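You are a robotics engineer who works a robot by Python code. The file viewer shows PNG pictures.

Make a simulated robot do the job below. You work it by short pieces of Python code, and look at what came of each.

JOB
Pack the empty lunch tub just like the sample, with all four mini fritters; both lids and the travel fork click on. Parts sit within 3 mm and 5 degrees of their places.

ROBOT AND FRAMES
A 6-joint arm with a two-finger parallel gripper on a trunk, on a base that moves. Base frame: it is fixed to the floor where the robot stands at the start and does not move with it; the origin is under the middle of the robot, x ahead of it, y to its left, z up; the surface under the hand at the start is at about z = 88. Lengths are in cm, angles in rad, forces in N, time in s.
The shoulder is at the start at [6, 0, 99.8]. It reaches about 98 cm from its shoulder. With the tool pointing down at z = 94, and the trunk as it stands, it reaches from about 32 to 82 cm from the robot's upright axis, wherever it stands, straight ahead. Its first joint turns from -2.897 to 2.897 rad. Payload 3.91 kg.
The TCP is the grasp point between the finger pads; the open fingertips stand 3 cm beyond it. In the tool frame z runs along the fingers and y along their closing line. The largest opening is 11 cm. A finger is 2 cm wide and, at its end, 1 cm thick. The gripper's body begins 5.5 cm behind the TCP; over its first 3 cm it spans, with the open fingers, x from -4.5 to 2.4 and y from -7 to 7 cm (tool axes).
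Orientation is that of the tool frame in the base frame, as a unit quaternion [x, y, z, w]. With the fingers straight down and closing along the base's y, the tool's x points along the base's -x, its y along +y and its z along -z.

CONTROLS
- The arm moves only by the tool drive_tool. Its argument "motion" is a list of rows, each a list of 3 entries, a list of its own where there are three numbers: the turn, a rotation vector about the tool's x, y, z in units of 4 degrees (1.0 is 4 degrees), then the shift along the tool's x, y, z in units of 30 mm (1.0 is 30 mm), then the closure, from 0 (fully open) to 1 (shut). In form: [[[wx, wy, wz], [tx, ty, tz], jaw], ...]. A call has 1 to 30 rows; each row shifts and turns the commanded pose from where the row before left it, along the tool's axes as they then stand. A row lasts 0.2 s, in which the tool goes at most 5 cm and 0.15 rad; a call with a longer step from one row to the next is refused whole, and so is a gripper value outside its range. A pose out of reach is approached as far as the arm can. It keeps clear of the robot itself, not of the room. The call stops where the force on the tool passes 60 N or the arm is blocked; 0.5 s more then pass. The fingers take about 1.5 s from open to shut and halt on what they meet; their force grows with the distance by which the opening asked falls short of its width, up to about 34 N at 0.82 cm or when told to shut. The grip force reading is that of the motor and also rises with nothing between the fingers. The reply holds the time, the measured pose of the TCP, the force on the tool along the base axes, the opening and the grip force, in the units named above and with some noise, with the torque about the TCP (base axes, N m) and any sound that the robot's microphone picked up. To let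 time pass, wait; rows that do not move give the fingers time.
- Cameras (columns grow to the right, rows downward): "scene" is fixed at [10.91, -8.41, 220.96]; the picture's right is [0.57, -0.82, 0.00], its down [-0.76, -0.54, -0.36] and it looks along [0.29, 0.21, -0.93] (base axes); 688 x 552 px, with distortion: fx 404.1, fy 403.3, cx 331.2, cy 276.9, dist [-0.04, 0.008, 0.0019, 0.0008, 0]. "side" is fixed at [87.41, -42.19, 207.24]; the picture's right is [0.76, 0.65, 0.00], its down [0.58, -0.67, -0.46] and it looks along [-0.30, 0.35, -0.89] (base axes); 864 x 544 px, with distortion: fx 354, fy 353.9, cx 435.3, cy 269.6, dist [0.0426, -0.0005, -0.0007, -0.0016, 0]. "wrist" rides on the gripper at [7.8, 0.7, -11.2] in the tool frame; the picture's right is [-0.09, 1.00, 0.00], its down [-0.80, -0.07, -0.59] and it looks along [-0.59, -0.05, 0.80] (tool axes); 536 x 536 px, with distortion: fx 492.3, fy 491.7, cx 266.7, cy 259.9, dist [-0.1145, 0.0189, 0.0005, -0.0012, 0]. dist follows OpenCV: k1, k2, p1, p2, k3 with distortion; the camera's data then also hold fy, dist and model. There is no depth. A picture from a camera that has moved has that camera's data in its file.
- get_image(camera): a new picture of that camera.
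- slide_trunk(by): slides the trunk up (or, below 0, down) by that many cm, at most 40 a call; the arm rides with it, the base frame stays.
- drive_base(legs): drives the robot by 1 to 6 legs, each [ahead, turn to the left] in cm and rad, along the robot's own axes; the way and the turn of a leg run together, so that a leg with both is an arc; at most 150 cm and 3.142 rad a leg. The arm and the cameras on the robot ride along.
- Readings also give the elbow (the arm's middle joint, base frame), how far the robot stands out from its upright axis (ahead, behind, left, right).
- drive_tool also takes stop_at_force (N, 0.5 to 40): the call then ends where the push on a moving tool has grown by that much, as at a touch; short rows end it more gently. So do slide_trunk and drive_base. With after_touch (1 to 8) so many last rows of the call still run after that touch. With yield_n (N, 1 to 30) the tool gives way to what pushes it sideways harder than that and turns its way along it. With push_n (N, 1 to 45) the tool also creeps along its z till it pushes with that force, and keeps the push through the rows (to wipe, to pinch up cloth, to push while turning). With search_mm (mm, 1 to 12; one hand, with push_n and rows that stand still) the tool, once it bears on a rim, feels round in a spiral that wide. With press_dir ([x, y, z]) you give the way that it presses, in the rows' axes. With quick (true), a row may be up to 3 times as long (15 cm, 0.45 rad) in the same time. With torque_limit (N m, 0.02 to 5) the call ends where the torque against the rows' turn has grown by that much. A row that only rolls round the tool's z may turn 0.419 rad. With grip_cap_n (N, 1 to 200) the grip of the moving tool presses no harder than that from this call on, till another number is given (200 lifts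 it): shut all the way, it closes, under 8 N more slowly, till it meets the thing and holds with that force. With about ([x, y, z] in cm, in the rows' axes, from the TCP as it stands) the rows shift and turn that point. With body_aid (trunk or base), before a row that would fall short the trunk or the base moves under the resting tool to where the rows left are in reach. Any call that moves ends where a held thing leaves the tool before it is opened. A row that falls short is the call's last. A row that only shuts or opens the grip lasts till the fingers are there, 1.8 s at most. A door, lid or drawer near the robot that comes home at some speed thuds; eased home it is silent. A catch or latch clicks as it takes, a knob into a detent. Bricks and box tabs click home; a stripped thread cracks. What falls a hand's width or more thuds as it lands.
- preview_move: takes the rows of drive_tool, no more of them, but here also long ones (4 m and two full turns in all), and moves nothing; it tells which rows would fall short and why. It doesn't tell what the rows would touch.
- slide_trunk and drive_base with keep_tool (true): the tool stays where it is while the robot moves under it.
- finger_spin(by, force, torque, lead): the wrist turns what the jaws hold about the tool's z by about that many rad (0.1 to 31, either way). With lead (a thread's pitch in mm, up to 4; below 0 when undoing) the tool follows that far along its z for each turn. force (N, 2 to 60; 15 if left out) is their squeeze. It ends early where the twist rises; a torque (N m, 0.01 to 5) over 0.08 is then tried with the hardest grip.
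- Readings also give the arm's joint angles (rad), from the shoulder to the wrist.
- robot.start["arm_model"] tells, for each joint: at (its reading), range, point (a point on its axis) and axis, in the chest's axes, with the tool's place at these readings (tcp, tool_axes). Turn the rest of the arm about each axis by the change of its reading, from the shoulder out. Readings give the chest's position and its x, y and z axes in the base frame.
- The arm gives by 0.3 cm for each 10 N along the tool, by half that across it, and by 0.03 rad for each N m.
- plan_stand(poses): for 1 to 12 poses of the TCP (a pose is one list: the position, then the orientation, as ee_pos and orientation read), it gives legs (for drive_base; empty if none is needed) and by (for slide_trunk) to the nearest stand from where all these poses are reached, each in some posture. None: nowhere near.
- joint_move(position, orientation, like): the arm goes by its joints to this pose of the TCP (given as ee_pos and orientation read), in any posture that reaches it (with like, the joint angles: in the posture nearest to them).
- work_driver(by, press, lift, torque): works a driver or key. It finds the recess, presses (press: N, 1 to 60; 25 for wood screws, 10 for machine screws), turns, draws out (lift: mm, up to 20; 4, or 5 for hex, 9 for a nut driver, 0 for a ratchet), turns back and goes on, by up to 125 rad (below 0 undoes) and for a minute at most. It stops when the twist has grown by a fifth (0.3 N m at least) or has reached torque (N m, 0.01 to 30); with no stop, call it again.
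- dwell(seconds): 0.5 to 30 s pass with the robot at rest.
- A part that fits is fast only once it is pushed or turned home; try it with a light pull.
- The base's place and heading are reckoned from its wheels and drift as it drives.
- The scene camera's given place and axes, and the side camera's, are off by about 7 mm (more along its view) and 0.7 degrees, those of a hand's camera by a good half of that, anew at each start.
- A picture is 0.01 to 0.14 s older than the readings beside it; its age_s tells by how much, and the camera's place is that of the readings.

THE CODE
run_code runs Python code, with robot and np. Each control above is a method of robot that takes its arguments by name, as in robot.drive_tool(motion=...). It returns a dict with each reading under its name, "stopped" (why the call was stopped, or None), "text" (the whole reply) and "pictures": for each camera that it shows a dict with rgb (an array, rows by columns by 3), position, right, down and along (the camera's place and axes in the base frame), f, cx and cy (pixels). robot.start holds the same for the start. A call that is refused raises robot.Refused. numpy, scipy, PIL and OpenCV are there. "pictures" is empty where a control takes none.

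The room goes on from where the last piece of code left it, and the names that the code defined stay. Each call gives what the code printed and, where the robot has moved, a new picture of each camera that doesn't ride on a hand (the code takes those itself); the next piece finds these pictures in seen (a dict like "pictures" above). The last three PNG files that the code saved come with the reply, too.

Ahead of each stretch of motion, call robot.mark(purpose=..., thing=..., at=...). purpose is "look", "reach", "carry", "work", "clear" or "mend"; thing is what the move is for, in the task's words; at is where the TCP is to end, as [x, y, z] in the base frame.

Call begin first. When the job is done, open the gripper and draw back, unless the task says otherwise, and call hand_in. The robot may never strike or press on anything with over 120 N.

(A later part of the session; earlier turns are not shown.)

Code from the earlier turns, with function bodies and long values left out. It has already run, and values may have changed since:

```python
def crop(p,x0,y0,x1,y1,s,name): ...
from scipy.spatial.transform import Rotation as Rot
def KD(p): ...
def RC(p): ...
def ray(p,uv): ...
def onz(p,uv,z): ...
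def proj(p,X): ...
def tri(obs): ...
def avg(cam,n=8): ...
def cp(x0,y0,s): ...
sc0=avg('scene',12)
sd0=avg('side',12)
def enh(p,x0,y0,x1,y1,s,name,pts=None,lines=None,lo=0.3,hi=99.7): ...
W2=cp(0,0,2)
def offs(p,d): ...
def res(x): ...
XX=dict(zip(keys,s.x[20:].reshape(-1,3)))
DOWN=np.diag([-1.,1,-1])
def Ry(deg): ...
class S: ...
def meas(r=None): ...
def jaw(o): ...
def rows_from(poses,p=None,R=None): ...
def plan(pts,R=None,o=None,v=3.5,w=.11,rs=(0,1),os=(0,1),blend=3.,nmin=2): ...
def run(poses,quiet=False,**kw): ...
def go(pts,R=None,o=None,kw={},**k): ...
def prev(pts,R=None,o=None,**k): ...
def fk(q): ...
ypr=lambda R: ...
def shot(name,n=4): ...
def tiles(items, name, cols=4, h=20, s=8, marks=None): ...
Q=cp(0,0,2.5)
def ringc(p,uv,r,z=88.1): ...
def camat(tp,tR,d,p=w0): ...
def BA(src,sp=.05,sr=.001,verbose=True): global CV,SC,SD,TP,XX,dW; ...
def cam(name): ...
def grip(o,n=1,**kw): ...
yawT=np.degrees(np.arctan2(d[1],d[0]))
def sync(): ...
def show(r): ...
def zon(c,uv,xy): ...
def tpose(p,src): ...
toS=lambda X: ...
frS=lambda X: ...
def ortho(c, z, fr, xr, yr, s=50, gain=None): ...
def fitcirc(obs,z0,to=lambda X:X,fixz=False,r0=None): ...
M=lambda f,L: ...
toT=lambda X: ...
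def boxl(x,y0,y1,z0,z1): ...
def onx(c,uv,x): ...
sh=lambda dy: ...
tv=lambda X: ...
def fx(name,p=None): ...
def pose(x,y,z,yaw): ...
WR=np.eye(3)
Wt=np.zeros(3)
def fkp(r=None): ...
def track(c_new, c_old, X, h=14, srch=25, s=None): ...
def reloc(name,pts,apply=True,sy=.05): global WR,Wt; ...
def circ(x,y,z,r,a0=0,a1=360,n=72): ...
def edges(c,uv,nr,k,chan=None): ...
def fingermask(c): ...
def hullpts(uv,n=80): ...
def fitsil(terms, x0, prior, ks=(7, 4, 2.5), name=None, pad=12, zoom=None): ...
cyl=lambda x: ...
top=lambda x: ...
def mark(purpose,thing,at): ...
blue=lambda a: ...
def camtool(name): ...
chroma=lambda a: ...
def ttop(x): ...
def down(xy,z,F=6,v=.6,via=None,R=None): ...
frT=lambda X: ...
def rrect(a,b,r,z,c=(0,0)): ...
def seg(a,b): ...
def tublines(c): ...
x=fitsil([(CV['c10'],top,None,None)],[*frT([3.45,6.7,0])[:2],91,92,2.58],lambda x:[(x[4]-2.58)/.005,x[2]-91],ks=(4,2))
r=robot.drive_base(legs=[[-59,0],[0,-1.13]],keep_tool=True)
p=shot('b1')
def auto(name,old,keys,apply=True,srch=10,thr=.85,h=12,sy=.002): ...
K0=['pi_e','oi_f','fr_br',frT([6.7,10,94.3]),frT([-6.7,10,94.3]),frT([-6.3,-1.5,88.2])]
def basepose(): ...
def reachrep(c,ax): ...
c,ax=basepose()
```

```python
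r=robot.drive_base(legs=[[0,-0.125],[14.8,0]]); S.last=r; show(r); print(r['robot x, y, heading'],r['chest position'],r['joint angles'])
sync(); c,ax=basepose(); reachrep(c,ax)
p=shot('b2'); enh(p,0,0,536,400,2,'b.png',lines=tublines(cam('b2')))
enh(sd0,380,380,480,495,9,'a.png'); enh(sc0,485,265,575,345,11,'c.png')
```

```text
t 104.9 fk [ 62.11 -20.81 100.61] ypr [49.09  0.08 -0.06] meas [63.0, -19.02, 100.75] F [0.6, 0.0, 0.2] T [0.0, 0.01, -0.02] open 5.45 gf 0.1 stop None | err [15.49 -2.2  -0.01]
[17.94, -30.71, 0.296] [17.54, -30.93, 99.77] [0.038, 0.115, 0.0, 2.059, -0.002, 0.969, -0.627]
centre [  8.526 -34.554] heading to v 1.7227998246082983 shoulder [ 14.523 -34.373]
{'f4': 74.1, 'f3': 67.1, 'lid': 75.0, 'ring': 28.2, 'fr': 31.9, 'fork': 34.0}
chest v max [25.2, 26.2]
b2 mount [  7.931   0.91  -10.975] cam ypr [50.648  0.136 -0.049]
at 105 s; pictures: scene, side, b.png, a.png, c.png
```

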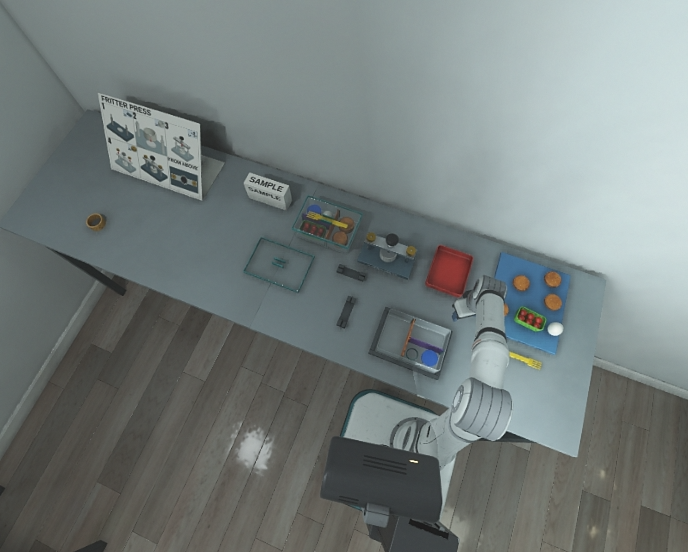

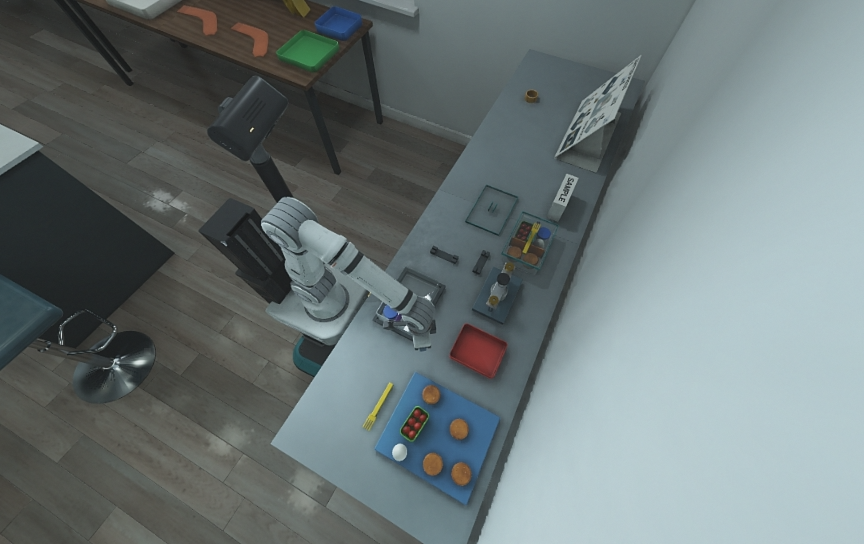

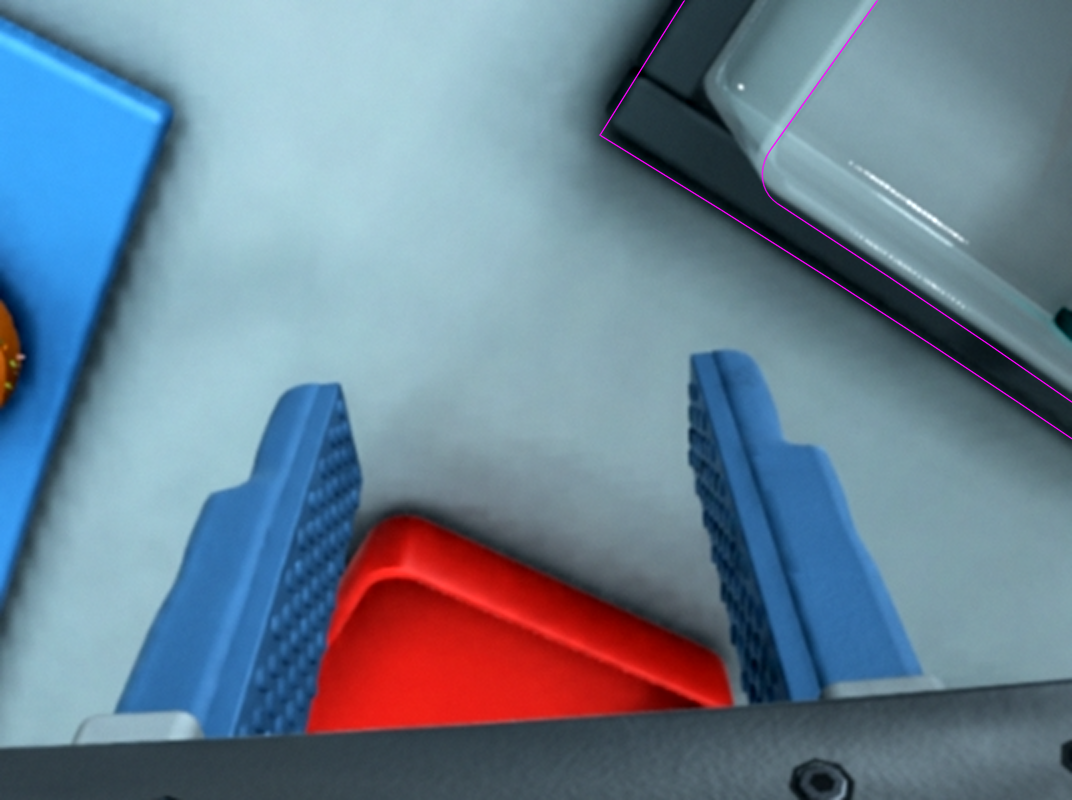

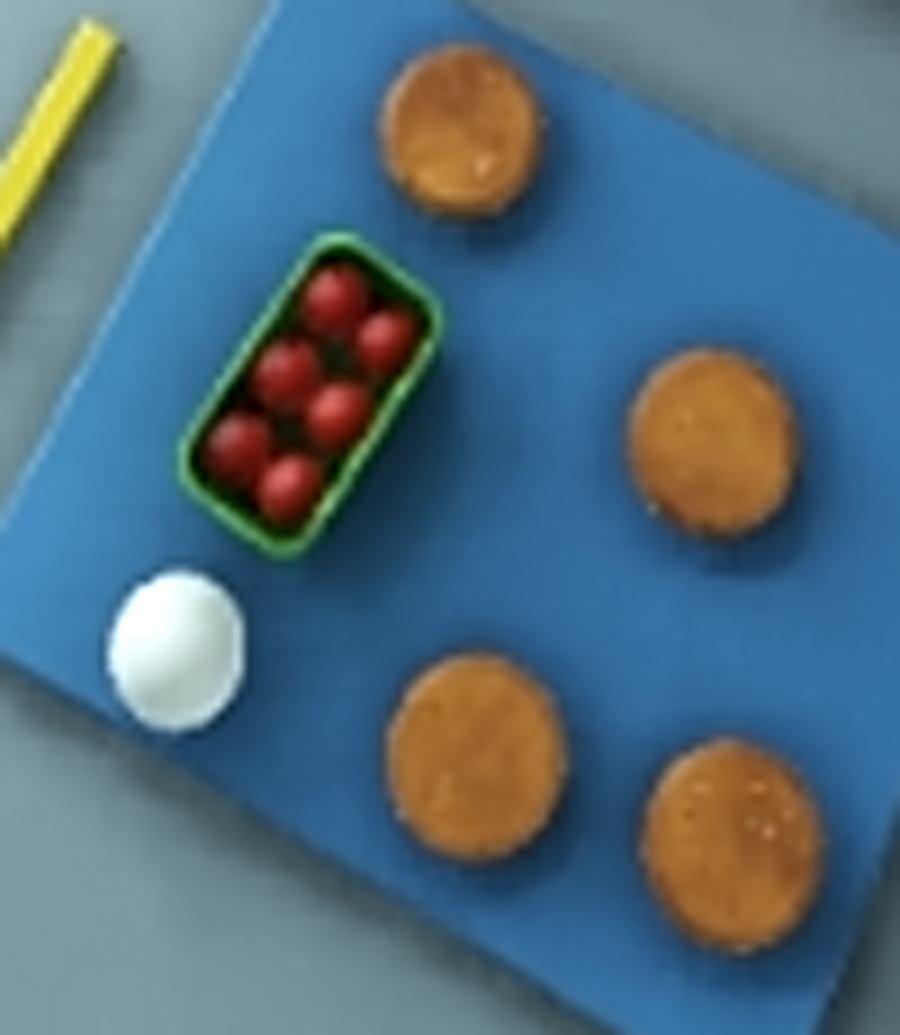

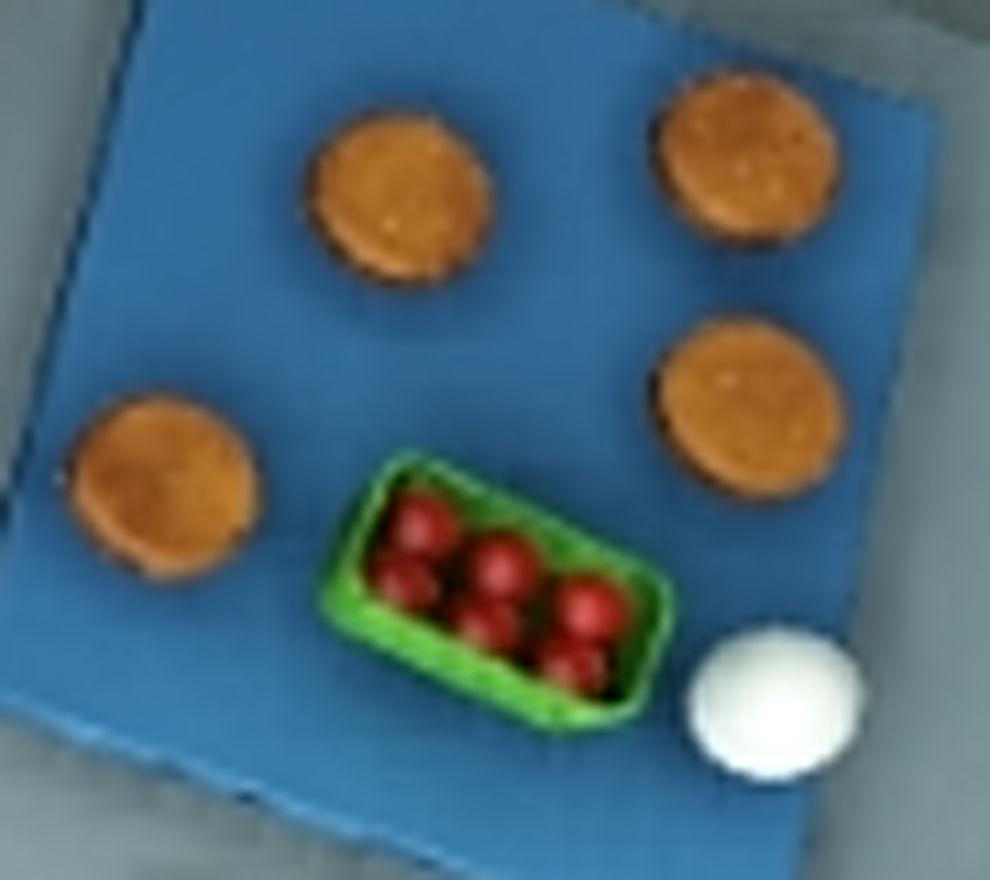

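```python
reloc('b2',[(XX['fr_br'],W2(612,135)),(frT([-6.7,10,94.3]),W2(765,186))],sy=.001)
r=go([[70,-41,103]],Ry(-8),o=8.5,w=.13)
p=shot('e1'); enh(p,0,0,536,400,2.5,'a.png')
r=go([[78.6,-48.5,99.5]],Ry(-40),o=6.2)
p=shot('e2'); enh(p,0,0,536,400,2.5,'b.png')
```

```text
reloc d [ 0.108 -0.214  0.023] deg [ 0.001 -0.019  0.005] res [[-1.0, 2.5], [0.5, -0.5]]
t 107.4 fk [ 70.09 -41.15 103.01] ypr [-7.94 -0.02 -0.  ] meas [71.3, -38.6, 102.99] F [0.3, 0.2, 0.1] T [0.01, -0.04, 0.0] open 8.57 gf 0.1 stop None | err [ 0.09 -0.15  0.01]
e1 mount [  7.95    0.619 -11.096] cam ypr [-6.273 -0.032 -0.049]
t 109.3 fk [ 78.72 -48.48  99.58] ypr [-39.9    0.22  -0.27] meas [80.29, -45.66, 99.53] F [-1.0, -0.2, 0.1] T [0.0, -0.01, -0.01] open 6.25 gf 0.0 stop None | err [0.12 0.02 0.08]
e2 mount [  7.993   0.56  -11.059] cam ypr [-38.371   0.257  -0.386]
at 109 s; pictures: scene, side, a.png, b.png
```

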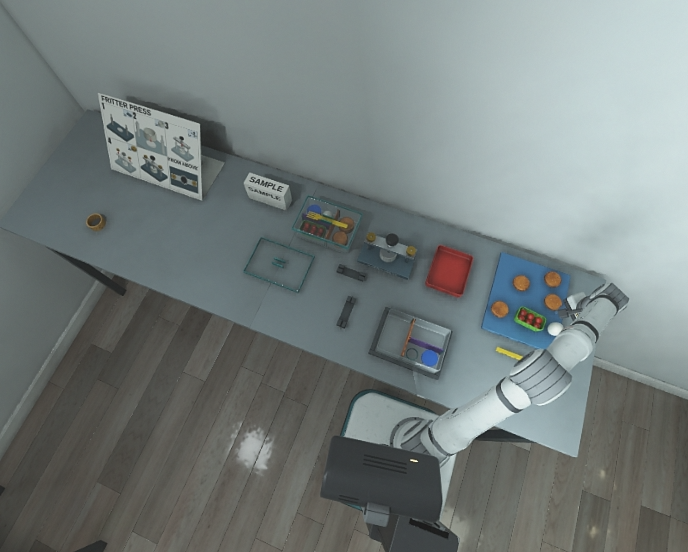

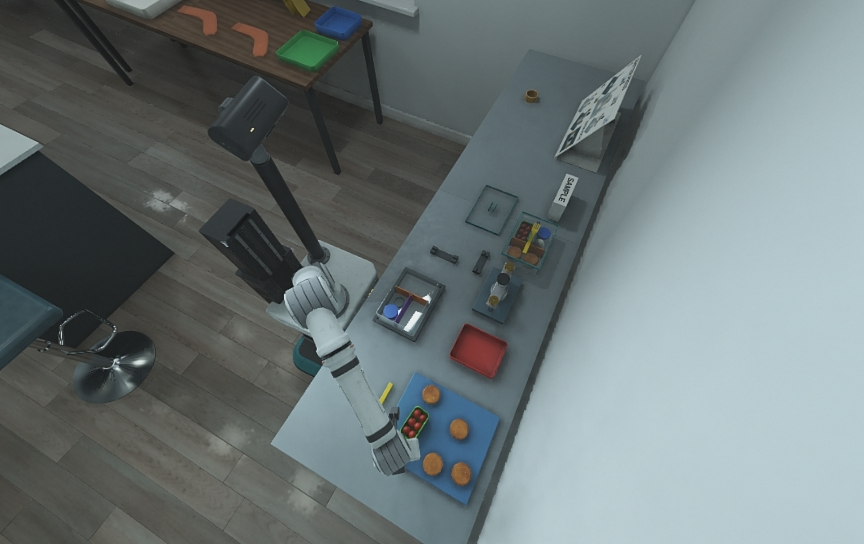

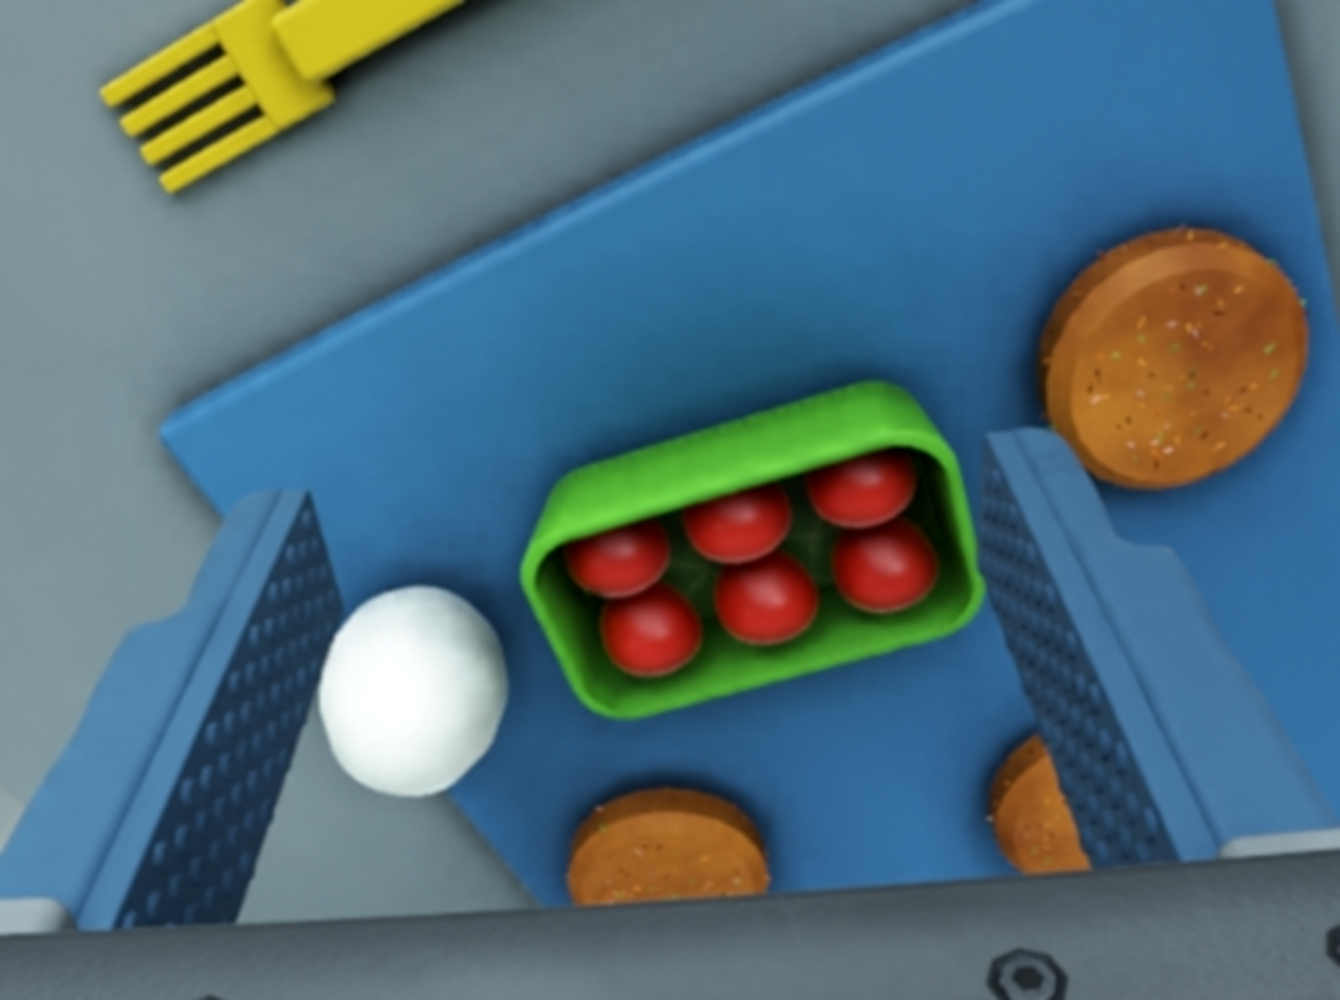

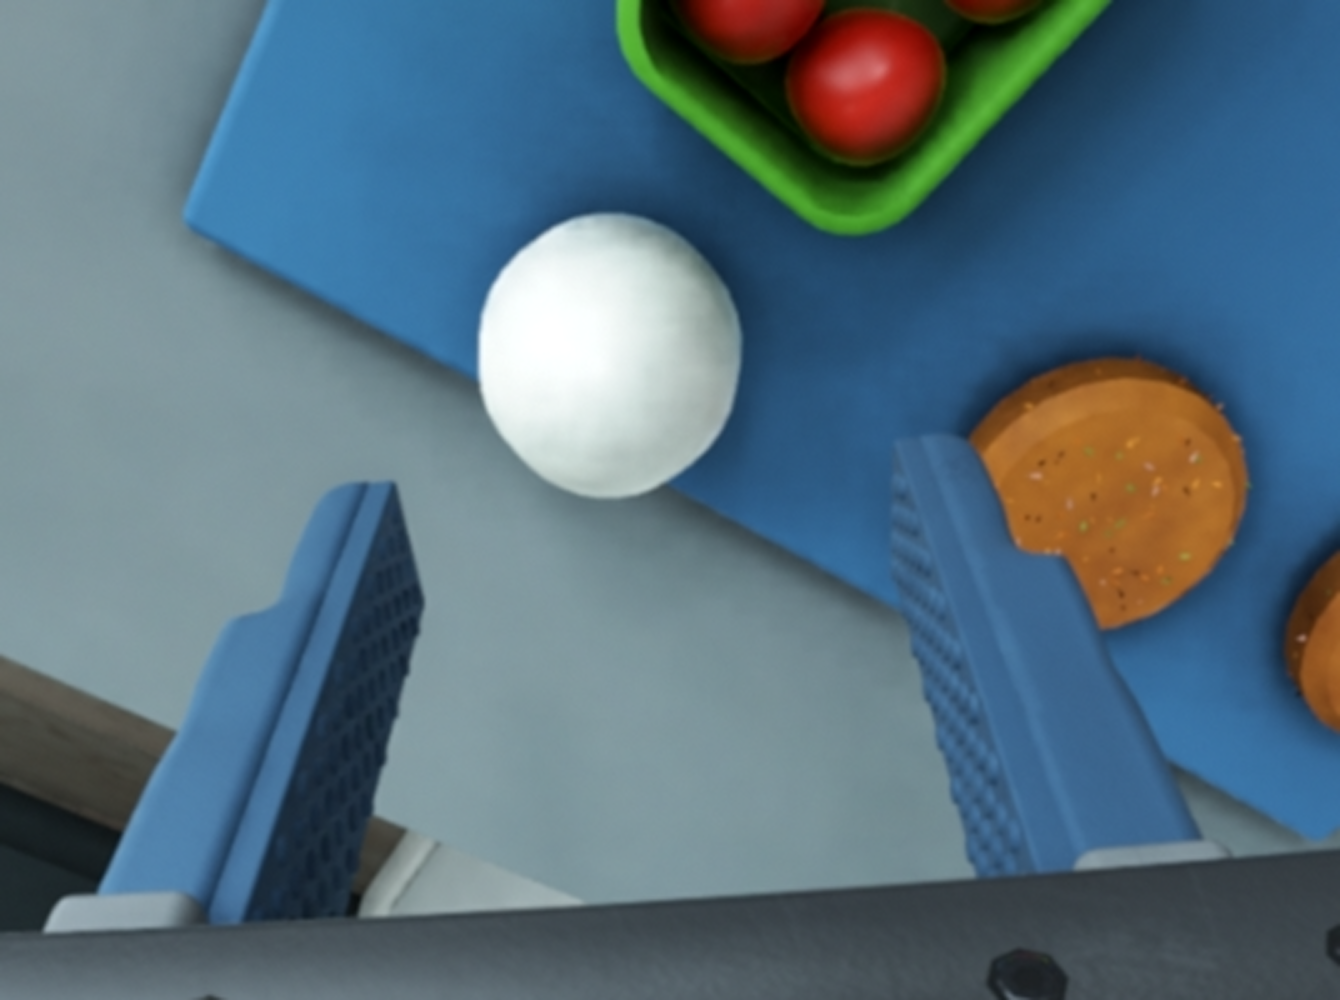

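```python
e1,e2=cam('e1'),cam('e2')
print('board',tri([(e1,Q(160,433)),(e2,Q(183,221))]),XX['board_fr'])
def egg(x):
    return np.vstack([circ(x[0],x[1],x[2]+(x[4] if t>0 else x[5])*np.sin(t),x[3]*np.cos(t),n=48) for t in np.linspace(-1.3,1.45,23)])
xe=fitsil([(e1,egg,None,None),(e2,egg,None,None)],[78.5,-48.4,91.3,2.1,3,2.6],lambda x:[(x[4]-3)/1,(x[5]-2.6)/1],ks=(9,4,2.5),name='a.png')
eg2=lambda x:egg([x[0],x[1],x[2],*xe[3:]])
xs=fitsil([(CV['s1'],eg2,lambda q,n:(q[:,1]>208)&(q[:,0]<222),None),(CV['s2'],eg2,lambda q,n:q[:,1]>251,None)],[*frS([3.465,1.42,0])[:2],xe[2]-.4],lambda x:[0],ks=(4,2.5),name='b.png'); print(toS(xs))
bask=lambda x:np.vstack([rrect(x[4],x[5],x[6],x[3])[::8],rrect(x[4]-x[7],x[5]-x[7],x[6],x[8])[::8]])@Rot.from_euler('z',x[2],degrees=True).as_matrix().T+[x[0],x[1],0]
grn=lambda a:np.clip(a[...,1]-a[...,2],-25,70)
xb=fitsil([(e1,bask,None,grn),(e2,bask,None,grn)],[76.9,-40.2,5,92.2,2.55,4.55,1.1,0,88.6],lambda x:[(x[8]-88.6)/.1],ks=(9,4,2.5),name='c.png')
```

```text
board (array([ 71.613, -53.042,  88.923]), [[-1.2, 0.4], [1.1, -1.1]]) [ 72.283 -52.478  88.713]
fit [ 78.196 -48.865  90.799   2.266   3.002  -3.387] med px 0.5689860755208862 n [53, 56]
fit [69.979 37.359 90.32 ] med px 0.22581688681708556 n [32, 23]
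[ 3.439  1.367 90.32 ]
fit [ 76.501 -40.428   5.73   92.495   2.485   4.585   0.951   0.44   88.769] med px 0.1813423780495036 n [71, 23]
at 109 s; pictures: a.png, b.png, c.png
```

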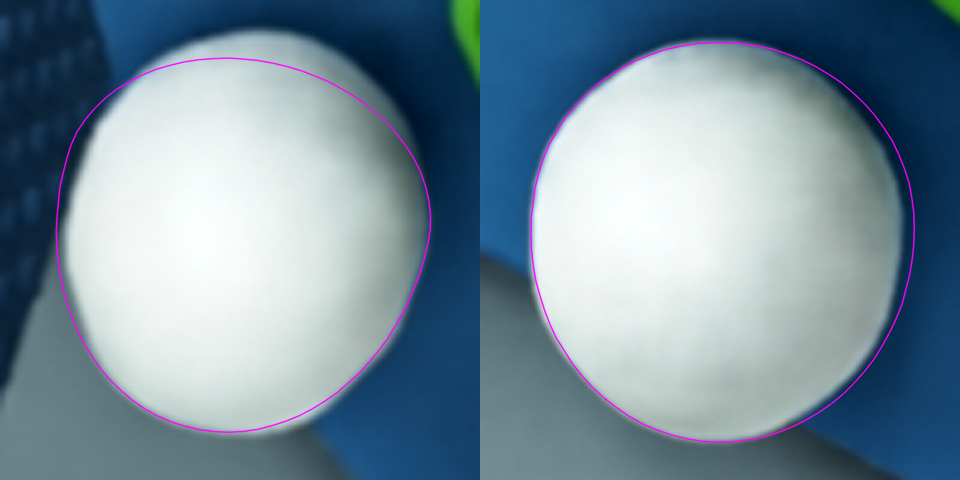

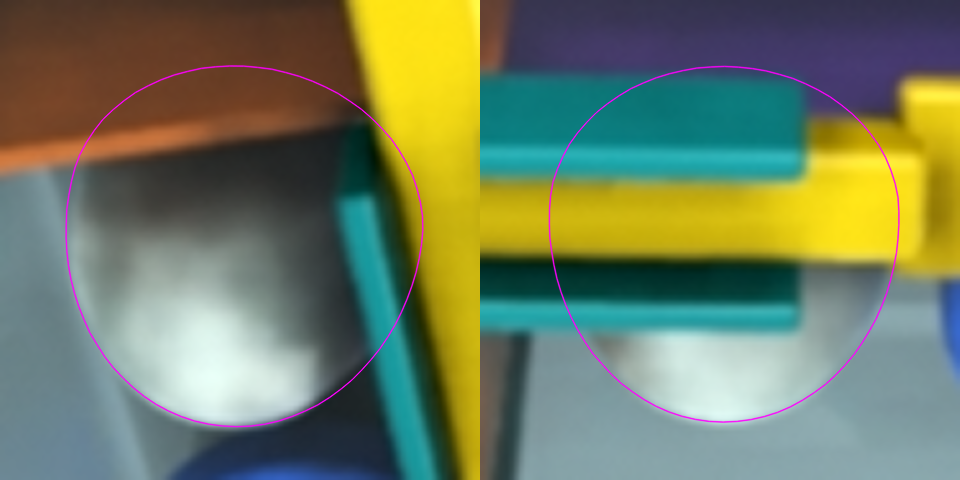

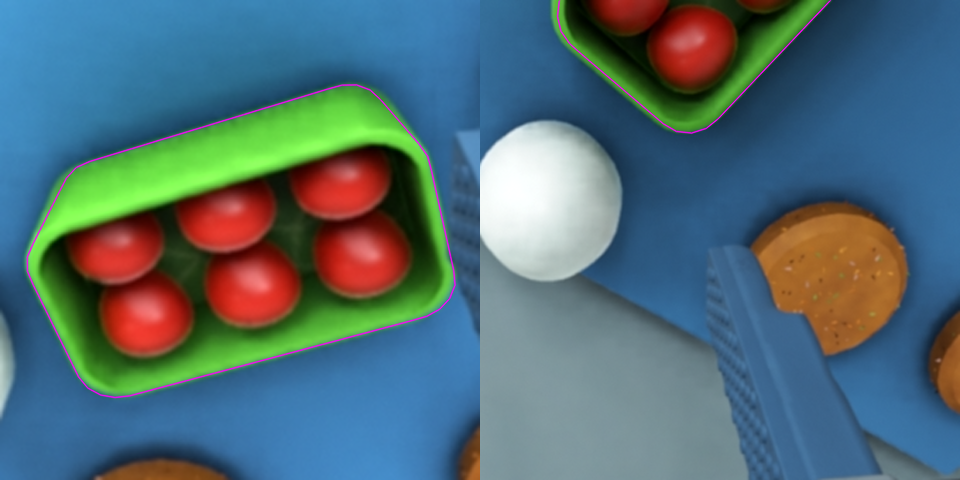

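```python
X,e=tri([(e1,Q(413,691)),(e2,Q(610,356))]); print(X,e)
xe=fitsil([(e1,egg,None,None),(e2,egg,None,None)],[*X,2.1,2.8,2.6],lambda x:[(x[4]-2.8)/.3,(x[5]-2.6)/.3],ks=(5,3,2.5),name='a.png')
xs=fitsil([(CV['s1'],eg2,lambda q,n:(q[:,1]>208)&(q[:,0]<222),None),(CV['s2'],eg2,lambda q,n:q[:,1]>251,None)],[*frS([3.465,1.42,0])[:2],xe[2]-.5],lambda x:[0],ks=(4,2.5)); print(toS(xs))
def clear(c,R,th,ztip,lims):
    # least clearance of both fingers to compartment sides; lims: (axis,sign,coord,top z)
    out=[]
    for ax_,sg,co,zt in lims:
        t=1.45 if ztip+2.6<zt else 1.03
        e=((R+t)*np.cos(th)+np.sin(th)) if ax_==1 else ((R+t)*np.sin(th)+np.cos(th))
        out.append(sg*(co-c[ax_])-e)
    return np.round(out,2)
LE=[(0,1,6.78,94.3),(0,-1,.15,93.76),(1,-1,-1.63,93.76)]
for zt in (90.3,91.2,91.7):
    for th in (35,45,55,70,90): print(zt,th,clear([3.465,1.42],xe[3],np.radians(th),zt,LE))
```

```text
[ 78.062 -48.75   91.645] [[-0.7, 0.1], [0.8, -0.6]]
fit [ 78.024 -48.753  91.721   2.123   2.612   3.083] med px 0.4173397449515335 n [63, 80]
fit [69.987 37.367 90.992] med px 0.18913561775437415 n [32, 23]
[ 3.449  1.373 90.992]
90.3 35 [ 0.45  0.45 -0.45]
90.3 45 [ 0.08  0.08 -0.18]
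90.3 55 [-0.19 -0.19  0.18]
90.3 70 [-0.38 -0.38  0.89]
90.3 90 [-0.26 -0.26  2.05]
91.2 35 [ 0.45  0.69 -0.11]
91.2 45 [0.08 0.38 0.11]
91.2 55 [-0.19  0.16  0.42]
91.2 70 [-0.38  0.01  1.03]
91.2 90 [-0.26  0.16  2.05]
91.7 35 [ 0.69  0.69 -0.11]
91.7 45 [0.38 0.38 0.11]
91.7 55 [0.16 0.16 0.42]
91.7 70 [0.01 0.01 1.03]
91.7 90 [0.16 0.16 2.05]
at 109 s; pictures: a.png
```

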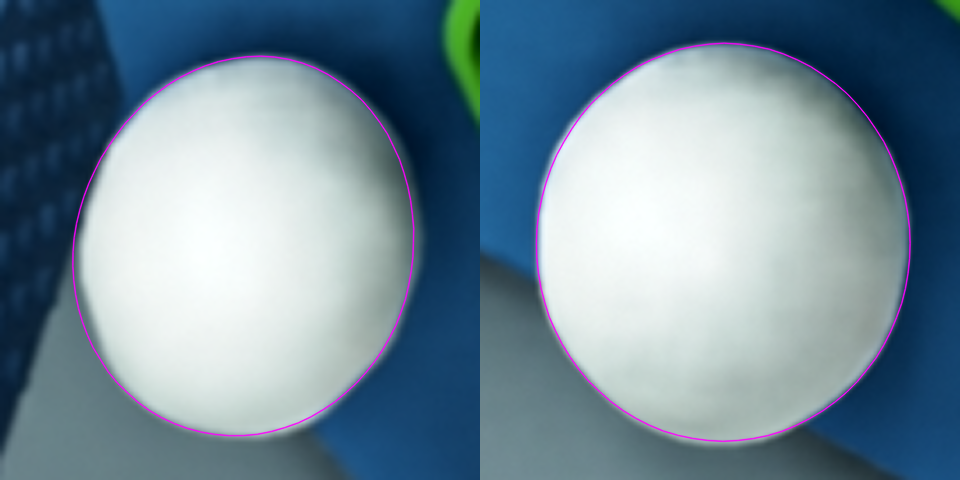

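```python
import itertools
def boxpts(lo,hi,st=.15):
    L=[]
    for ax_ in range(3):
        o=[i for i in range(3) if i!=ax_]
        for a,b in itertools.product((0,1),(0,1)):
            t=np.linspace(lo[ax_],hi[ax_],max(2,int(abs(hi[ax_]-lo[ax_])/st))); q=np.zeros((len(t),3)); q[:,ax_]=t; q[:,o[0]]=(lo,hi)[a][o[0]]; q[:,o[1]]=(lo,hi)[b][o[1]]; L.append(q)
    return np.vstack(L)
def handpts(op):
    o=op/2
    return np.vstack([boxpts([-1,s*o,.35],[1,s*(o+1.03),3]) for s in(1,-1)]+[boxpts([-1,s*o,-5.5],[1,s*(o+1.45),.35]) for s in(1,-1)]+[boxpts([-4.5,-7,-8.5],[2.4,7,-5.5],1)])
BOX={'wall+':([6.78,-10.4,80],[7.1,10.4,94.35]),'wall-':([-7.1,-10.4,80],[-6.78,10.4,94.35]),'end+':([-7.1,10.07,80],[7.1,10.4,94.35]),'end-':([-7.1,-10.4,80],[7.1,-10.07,94.35]),
'orange':([-6.7,-1.93,80],[6.7,-1.63,93.76]),'purple':([-.15,-1.6,80],[.15,10,93.76]),'orib':([-.5,-1.7,80],[.5,-1.1,93.45]),'rib+':([6.15,-2.3,80],[6.8,-1.3,93.15]),'rib-':([-6.8,-2.3,80],[-6.15,-1.3,93.15]),'ribE':([-.5,9.45,80],[.5,10.1,93.15])}
def clr(Pw,cyls=()):
    out={}
    for k,(lo,hi) in BOX.items():
        d=np.maximum(np.array(lo)-Pw,Pw-np.array(hi)); out[k]=(np.linalg.norm(np.maximum(d,0),axis=1)+np.minimum(d.max(1),0)).min()
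    for i,(x,y,r_,z) in enumerate(cyls):
        d=np.c_[np.hypot(Pw[:,0]-x,Pw[:,1]-y)-r_,Pw[:,2]-z]; out['cyl%d'%i]=(np.linalg.norm(np.maximum(d,0),axis=1)+np.minimum(d.max(1),0)).min()
    return out
def Rw(y,p_,r_): return Rot.from_euler('ZYX',[y,p_,r_],degrees=True).as_matrix()@DOWN
def eggpose(y,p_,r_,c,R_=2.14,a=2.85,dep=.45):
    R=Rw(y,p_,r_); n=R[:,1]; Dg=np.array([R_,R_,a])**2; h=np.sqrt(n@(Dg*n)); t=R.T@(Dg*n/h)
    return R,c-R@[0,0,3-dep-abs(t[2])],2*h,t
res_=[]
ec=frT([3.46,1.47,90.55])
for y in list(range(-46,-18,3))+list(range(46,74,3)):
    for p_ in range(-20,21,5):
        for r_ in range(-12,13,3):
            R,tp,w,t=eggpose(y,p_,r_,ec); d=clr(toT(handpts(w+.2)@R.T+tp),[(3.5,6.68,2.6,92.05)]); res_.append((min(d.values()),y,p_,r_,min(d,key=d.get)))
res_.sort(reverse=True)
for q in res_[:15]: print(q)
print([q for q in res_ if q[3]==0][:4]); print([q for q in res_ if abs(q[3])<=6][:4])
```

```text
(np.float64(-0.040027754306319), 58, -5, 6, 'cyl0')
(np.float64(-0.0744364655737817), 58, -5, 3, 'wall+')
(np.float64(-0.07549731216734289), -31, 5, 3, 'purple')
(np.float64(-0.08157491209074408), -31, 5, 6, 'cyl0')
(np.float64(-0.09618314109890505), 61, -5, 9, 'purple')
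(np.float64(-0.09736757726861664), 61, -10, 12, 'purple')
(np.float64(-0.1024590061492285), -34, 5, 0, 'purple')
(np.float64(-0.10255205077124874), -31, -5, 6, 'wall+')
(np.float64(-0.10287769537505653), -31, 0, 12, 'wall+')
(np.float64(-0.10555976904276898), -34, 10, 6, 'purple')
(np.float64(-0.1081074893284848), 55, 0, 0, 'orange')
(np.float64(-0.10887708773957361), 58, 0, 12, 'purple')
(np.float64(-0.10889803569350262), 58, 5, 6, 'purple')
(np.float64(-0.10992655184799704), 58, -10, -12, 'orange')
(np.float64(-0.11085814947614181), -28, 0, 0, 'orange')
[(np.float64(-0.1024590061492285), -34, 5, 0, 'purple'), (np.float64(-0.1081074893284848), 55, 0, 0, 'orange'), (np.float64(-0.11085814947614181), -28, 0, 0, 'orange'), (np.float64(-0.1137033528036922), -34, 10, 0, 'purple')]
[(np.float64(-0.040027754306319), 58, -5, 6, 'cyl0'), (np.float64(-0.0744364655737817), 58, -5, 3, 'wall+'), (np.float64(-0.07549731216734289), -31, 5, 3, 'purple'), (np.float64(-0.08157491209074408), -31, 5, 6, 'cyl0')]
at 109 s; pictures: none, as the robot has not moved
```

```python
from scipy.optimize import minimize
def eggclr(x,du,zc=90.55):
    R,tp,w,t=eggpose(x[0],x[1],x[2],frT([3.46+x[4],1.42+du,zc])); tp=tp-R@[x[3],0,0]
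    return clr(toT(handpts(w+.2)@R.T+tp),[(3.5,6.68,2.6,92.05)])
for du in (.05,.15):
  for x0 in ([58,-5,6,0,0],[-31,5,4,0,0],[58,-20,6,0,0],[-31,20,6,0,0],[50,0,0,.3,0],[-23,0,0,.3,0]):
    s=minimize(lambda z:-z[5]+1e-5*(z[1]**2+z[2]**2),np.r_[x0,-.1],constraints={'type':'ineq','fun':lambda z:np.array(list(eggclr(z,du).values()))-z[5]},bounds=[(None,None),(-30,30),(-14,14),(-.45,.45),(-.06,.06),(None,None)],method='SLSQP',options=dict(eps=1e-3,maxiter=200,ftol=1e-7))
    print(du,s.x,{k:round(float(v),2) for k,v in eggclr(s.x,du).items() if v<.4})
for y in (-26,-28,-30): print(y,{k:round(float(v),2) for k,v in eggclr([y,0,0,0,0],.15).items() if v<.4})
```

```text
0.05 [58.143 -4.517  4.566  0.032  0.027  0.003] {'wall+': 0.0, 'orange': 0.0, 'purple': 0.0, 'rib+': 0.33, 'cyl0': 0.0}
0.05 [-31.358   4.515   4.515  -0.059  -0.037  -0.008] {'wall+': -0.01, 'orange': -0.01, 'purple': -0.01, 'orib': 0.37, 'cyl0': -0.01}
0.05 [ 57.745 -21.273   5.179   0.356   0.028  -0.123] {'wall+': -0.12, 'orange': -0.12, 'purple': -0.03, 'rib+': 0.35, 'cyl0': -0.12}
0.05 [-32.343  20.436   5.439  -0.413  -0.045  -0.106] {'wall+': -0.08, 'orange': -0.12, 'purple': -0.1, 'orib': 0.4, 'cyl0': -0.07}
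0.05 [53.58   1.443 -1.475  0.008 -0.06  -0.094] {'wall+': 0.25, 'orange': -0.13, 'purple': 0.09, 'rib+': 0.15, 'cyl0': -0.09}
0.05 [-23.226   0.029   0.073  -0.277   0.026  -0.119] {'wall+': 0.06, 'orange': -0.12, 'orib': 0.2, 'cyl0': -0.05}
0.15 [58.341 -3.207  3.224  0.078  0.06   0.001] {'wall+': 0.0, 'orange': 0.0, 'purple': 0.0, 'rib+': 0.32, 'cyl0': 0.0}
0.15 [371.475  17.3     8.586  -0.06   -0.06   -0.638] {'orange': -0.15, 'cyl0': -0.64}
0.15 [ 62.146 -10.42   -3.758  -0.117  -0.06    0.274] {'wall+': -0.15, 'orange': 0.27, 'purple': 0.16, 'rib+': 0.13, 'cyl0': -0.08}
0.15 [-38.972 -13.595   4.062  -0.45   -0.042  -0.147] {'wall+': -0.15, 'orange': -0.15, 'purple': 0.27}
0.15 [443.568   3.685  -0.658   0.008   0.009  -0.125] {'wall+': -0.13, 'purple': -0.12}
0.15 [-27.913  -0.494  -1.029  -0.45   -0.059  -0.141] {'wall+': -0.14, 'orange': -0.14, 'purple': 0.38, 'orib': 0.2, 'cyl0': 0.22}
-26 {'wall+': 0.2, 'orange': -0.14, 'purple': 0.19, 'orib': 0.27, 'cyl0': -0.27}
-28 {'wall+': 0.12, 'orange': -0.11, 'purple': 0.11, 'orib': 0.28, 'cyl0': -0.17}
-30 {'wall+': 0.05, 'orange': -0.14, 'purple': 0.04, 'orib': 0.29, 'cyl0': -0.07}
at 109 s; pictures: none, as the robot has not moved
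```

```python
def lathe(x,d=(0,0)): return np.vstack([circ(x[0]+d[0],x[1]+d[1],x[2+2*i],x[3+2*i],n=72) for i in range(6)])
p0_=np.array([78.03,-48.75,88.8,1.1,89.7,1.85,91.0,2.15,92.5,1.9,93.7,1.25,94.3,.45,0,0])
red=lambda a:np.minimum(a[...,0],170)
xl_=fitsil([(e1,lambda x:lathe(x,x[14:16]),None,None),(e2,lathe,None,None)],p0_,lambda x:(x[2:]-p0_[2:])/np.r_[.1,.5,[.6,.4]*5,.15,.15],ks=(4,2.5,2))
enh(e1,115,222,215,330,8,'a.png',lines=[proj(e1,circ(xl_[0]+xl_[14],xl_[1]+xl_[15],xl_[2+2*i],xl_[3+2*i])) for i in range(6)])
enh(e2,180,75,310,210,7,'b.png',lo=45)
```

```text
fit [ 78.061 -48.812  88.812   1.026  90.255   1.939  91.309   2.155  92.413   2.026  93.496   1.564  94.3     0.45    0.009   0.112] med px 0.06696316916683287 n [64, 80]
at 109 s; pictures: a.png, b.png
```

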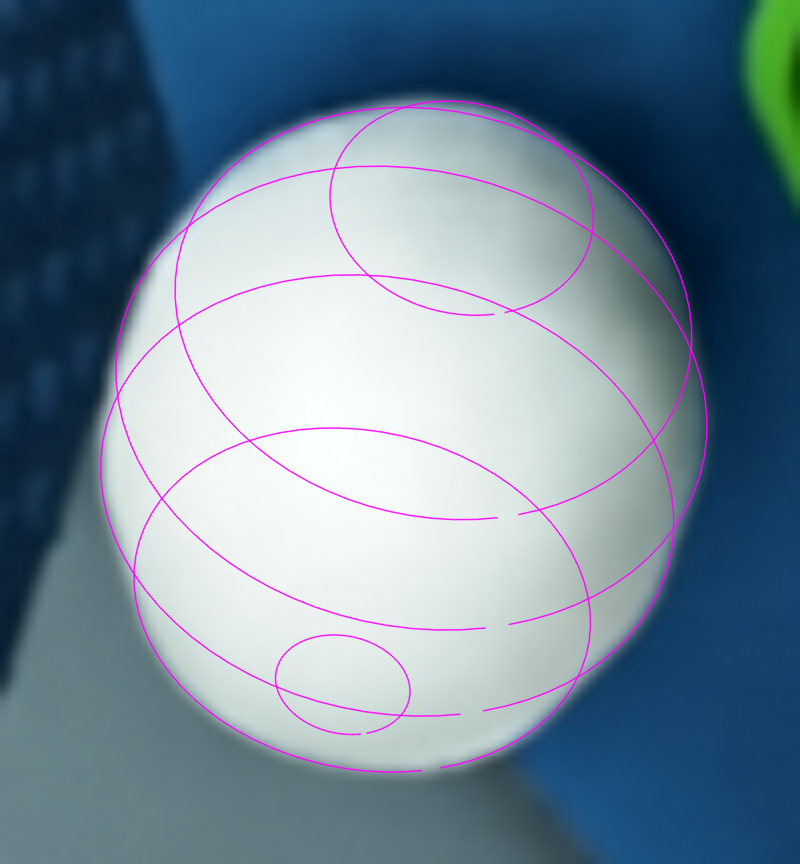

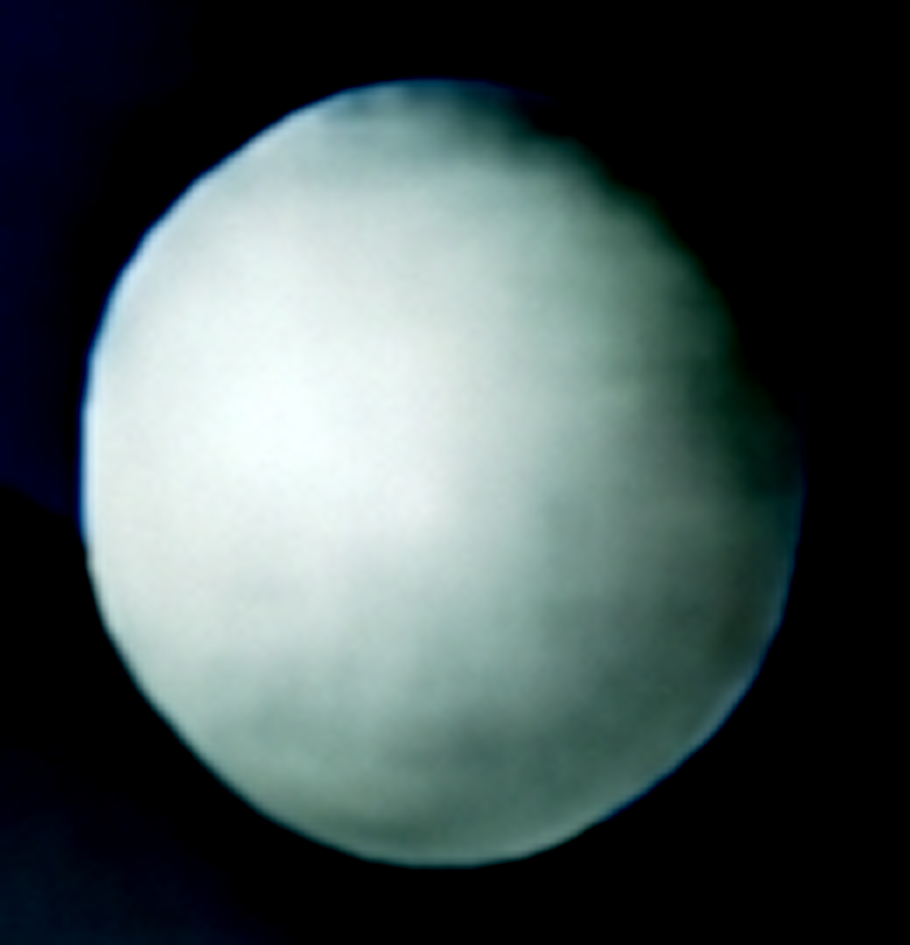

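```python
def upclr(y,c,ztip,op,dx=0,cyls=()):
    R=Ry(y); return clr(toT(handpts(op)@R.T+frT([c[0],c[1],ztip+3])-R@[dx,0,0]),cyls)
best=[]
for y in list(range(-40,-24))+list(range(54,68)):
    for dx in (-.3,-.15,0,.15,.3):
        for dv in (-.08,0):
            for du in (-.05,0,.05):
                d=upclr(y,(3.46+dv,1.42+du),91.35,4.35,dx,[(3.5,6.68,2.6,92.05)]); best.append((round(min(d.values()),3),y,dx,dv,du,{k:round(float(v),2) for k,v in d.items() if v<.4}))
best.sort(key=lambda a:-a[0]); [print(b) for b in best[:6]]; print([b for b in best if b[1]<0][:2])
```

```text
(np.float64(0.115), 59, 0, -0.08, 0.05, {'wall+': 0.12, 'orange': 0.14, 'purple': 0.24, 'cyl0': 0.22})
(np.float64(0.112), 58, 0, -0.08, 0.05, {'wall+': 0.15, 'orange': 0.11, 'purple': 0.24, 'cyl0': 0.17})
(np.float64(0.104), -33, 0.15, 0, -0.05, {'wall+': 0.1, 'orange': 0.18, 'purple': 0.19, 'cyl0': 0.12})
(np.float64(0.092), -32, 0, -0.08, 0, {'wall+': 0.11, 'orange': 0.09, 'purple': 0.24, 'cyl0': 0.13})
(np.float64(0.089), -34, 0.15, -0.08, -0.05, {'wall+': 0.15, 'orange': 0.21, 'purple': 0.09, 'cyl0': 0.13})
(np.float64(0.089), 59, 0, -0.08, 0, {'wall+': 0.12, 'orange': 0.09, 'purple': 0.24, 'cyl0': 0.26})
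[(np.float64(0.104), -33, 0.15, 0, -0.05, {'wall+': 0.1, 'orange': 0.18, 'purple': 0.19, 'cyl0': 0.12}), (np.float64(0.092), -32, 0, -0.08, 0, {'wall+': 0.11, 'orange': 0.09, 'purple': 0.24, 'cyl0': 0.13})]
at 109 s; pictures: none, as the robot has not moved
```

```python
EG=xl_[2:14].copy()
def eggm(x):
    q=lathe(np.r_[0,0,EG])-[0,0,91.3]
    if len(x)>3: q=q@Rot.from_rotvec([x[3],x[4],0]).as_matrix().T
    return q+x[:3]
g=np.array([78.06,-48.81,95.05])-Ry(-40)@[.15,0,0]-[.08,0,0]
r=go([g+[0,0,2.5],g],v=1.5,blend=1)
p=shot('e3'); x=fitsil([(cam('e3'),eggm,None,None)],[78.06,-48.81,91.3],lambda x:[(x[2]-91.3)/.1],ks=(6,3,2),name='a.png')
tp,tR=fkp(); print(tR.T@(x-tp))
```

```text
t 110.7 fk [ 78.23 -49.06  95.06] ypr [-39.83   0.07  -0.19] meas [79.78, -46.29, 94.96] F [0.7, 0.9, -0.7] T [0.0, -0.01, -0.01] open 6.25 gf 0.1 stop None | err [ 0.14 -0.15  0.01]
e3 mount [  7.918   0.621 -11.153] cam ypr [-38.066   0.198  -0.261]
fit [ 78.164 -48.842  91.339] med px 0.2348521328183466 n [80]
[0.187 0.134 3.719]
at 111 s; pictures: scene, side, a.png
```

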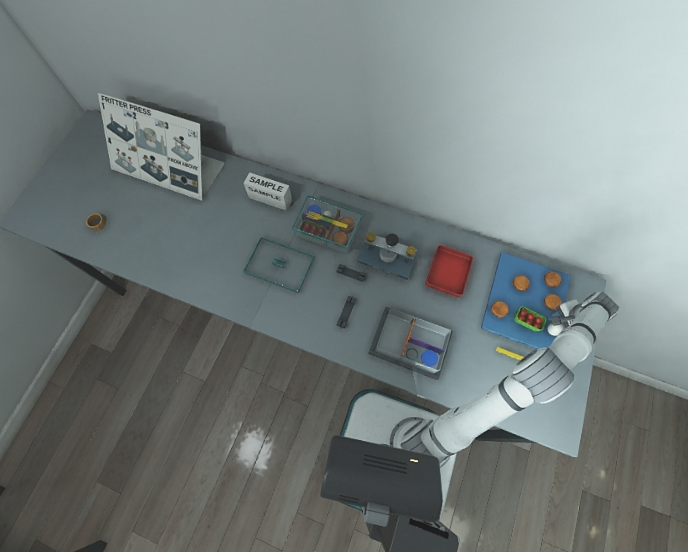

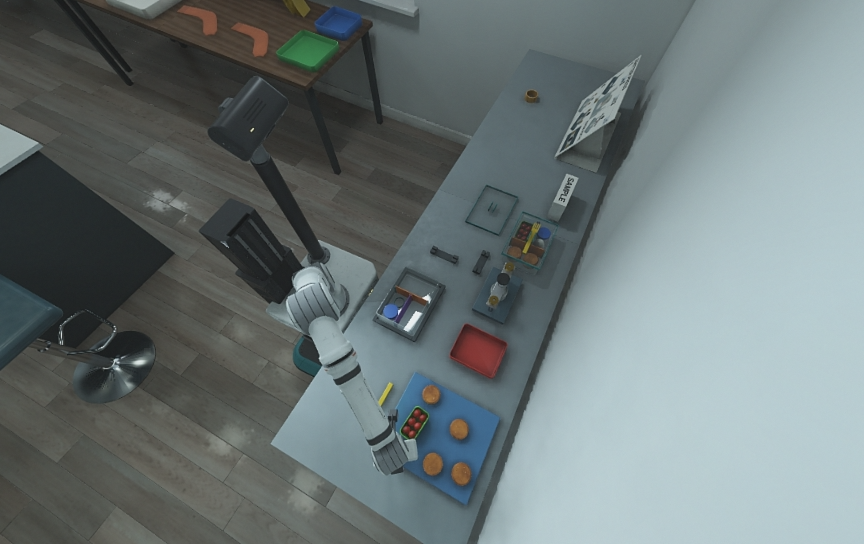

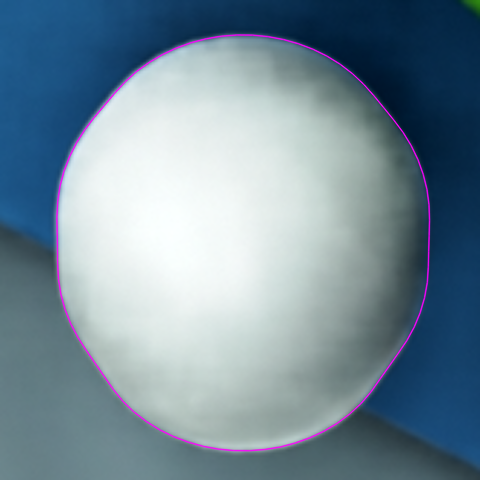

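```python
q=S.p+S.R@[0,.14,.05]
r=run([(q,S.R,5.2),(q,S.R,5.2),(q,S.R,0)],grip_cap_n=10)
p=shot('e4'); xi=fitsil([(camtool('e4'),eggm,None,None)],[.18,0,3.7,0,0],lambda x:[(x[2]-3.7)/.1,x[3]/.05,x[4]/.02],ks=(5,3,2),name='a.png')
```

```text
t 112.7 fk [ 78.34 -49.01  94.99] ypr [-39.83   0.2   -0.35] meas [79.89, -46.15, 95.07] F [0.2, -0.5, 0.1] T [0.01, -0.02, 0.01] open 3.95 gf 8.2 stop None | err [ 0.16 -0.21 -0.01]
    mean force [0.02, -0.18, -0.02]
e4 mount [  7.907   0.578 -10.843] cam ypr [-38.141   0.262  -0.484]
fit [0.197 0.035 3.494 0.094 0.045] med px 0.2662744547971272 n [53]
at 113 s; pictures: scene, side, a.png
```

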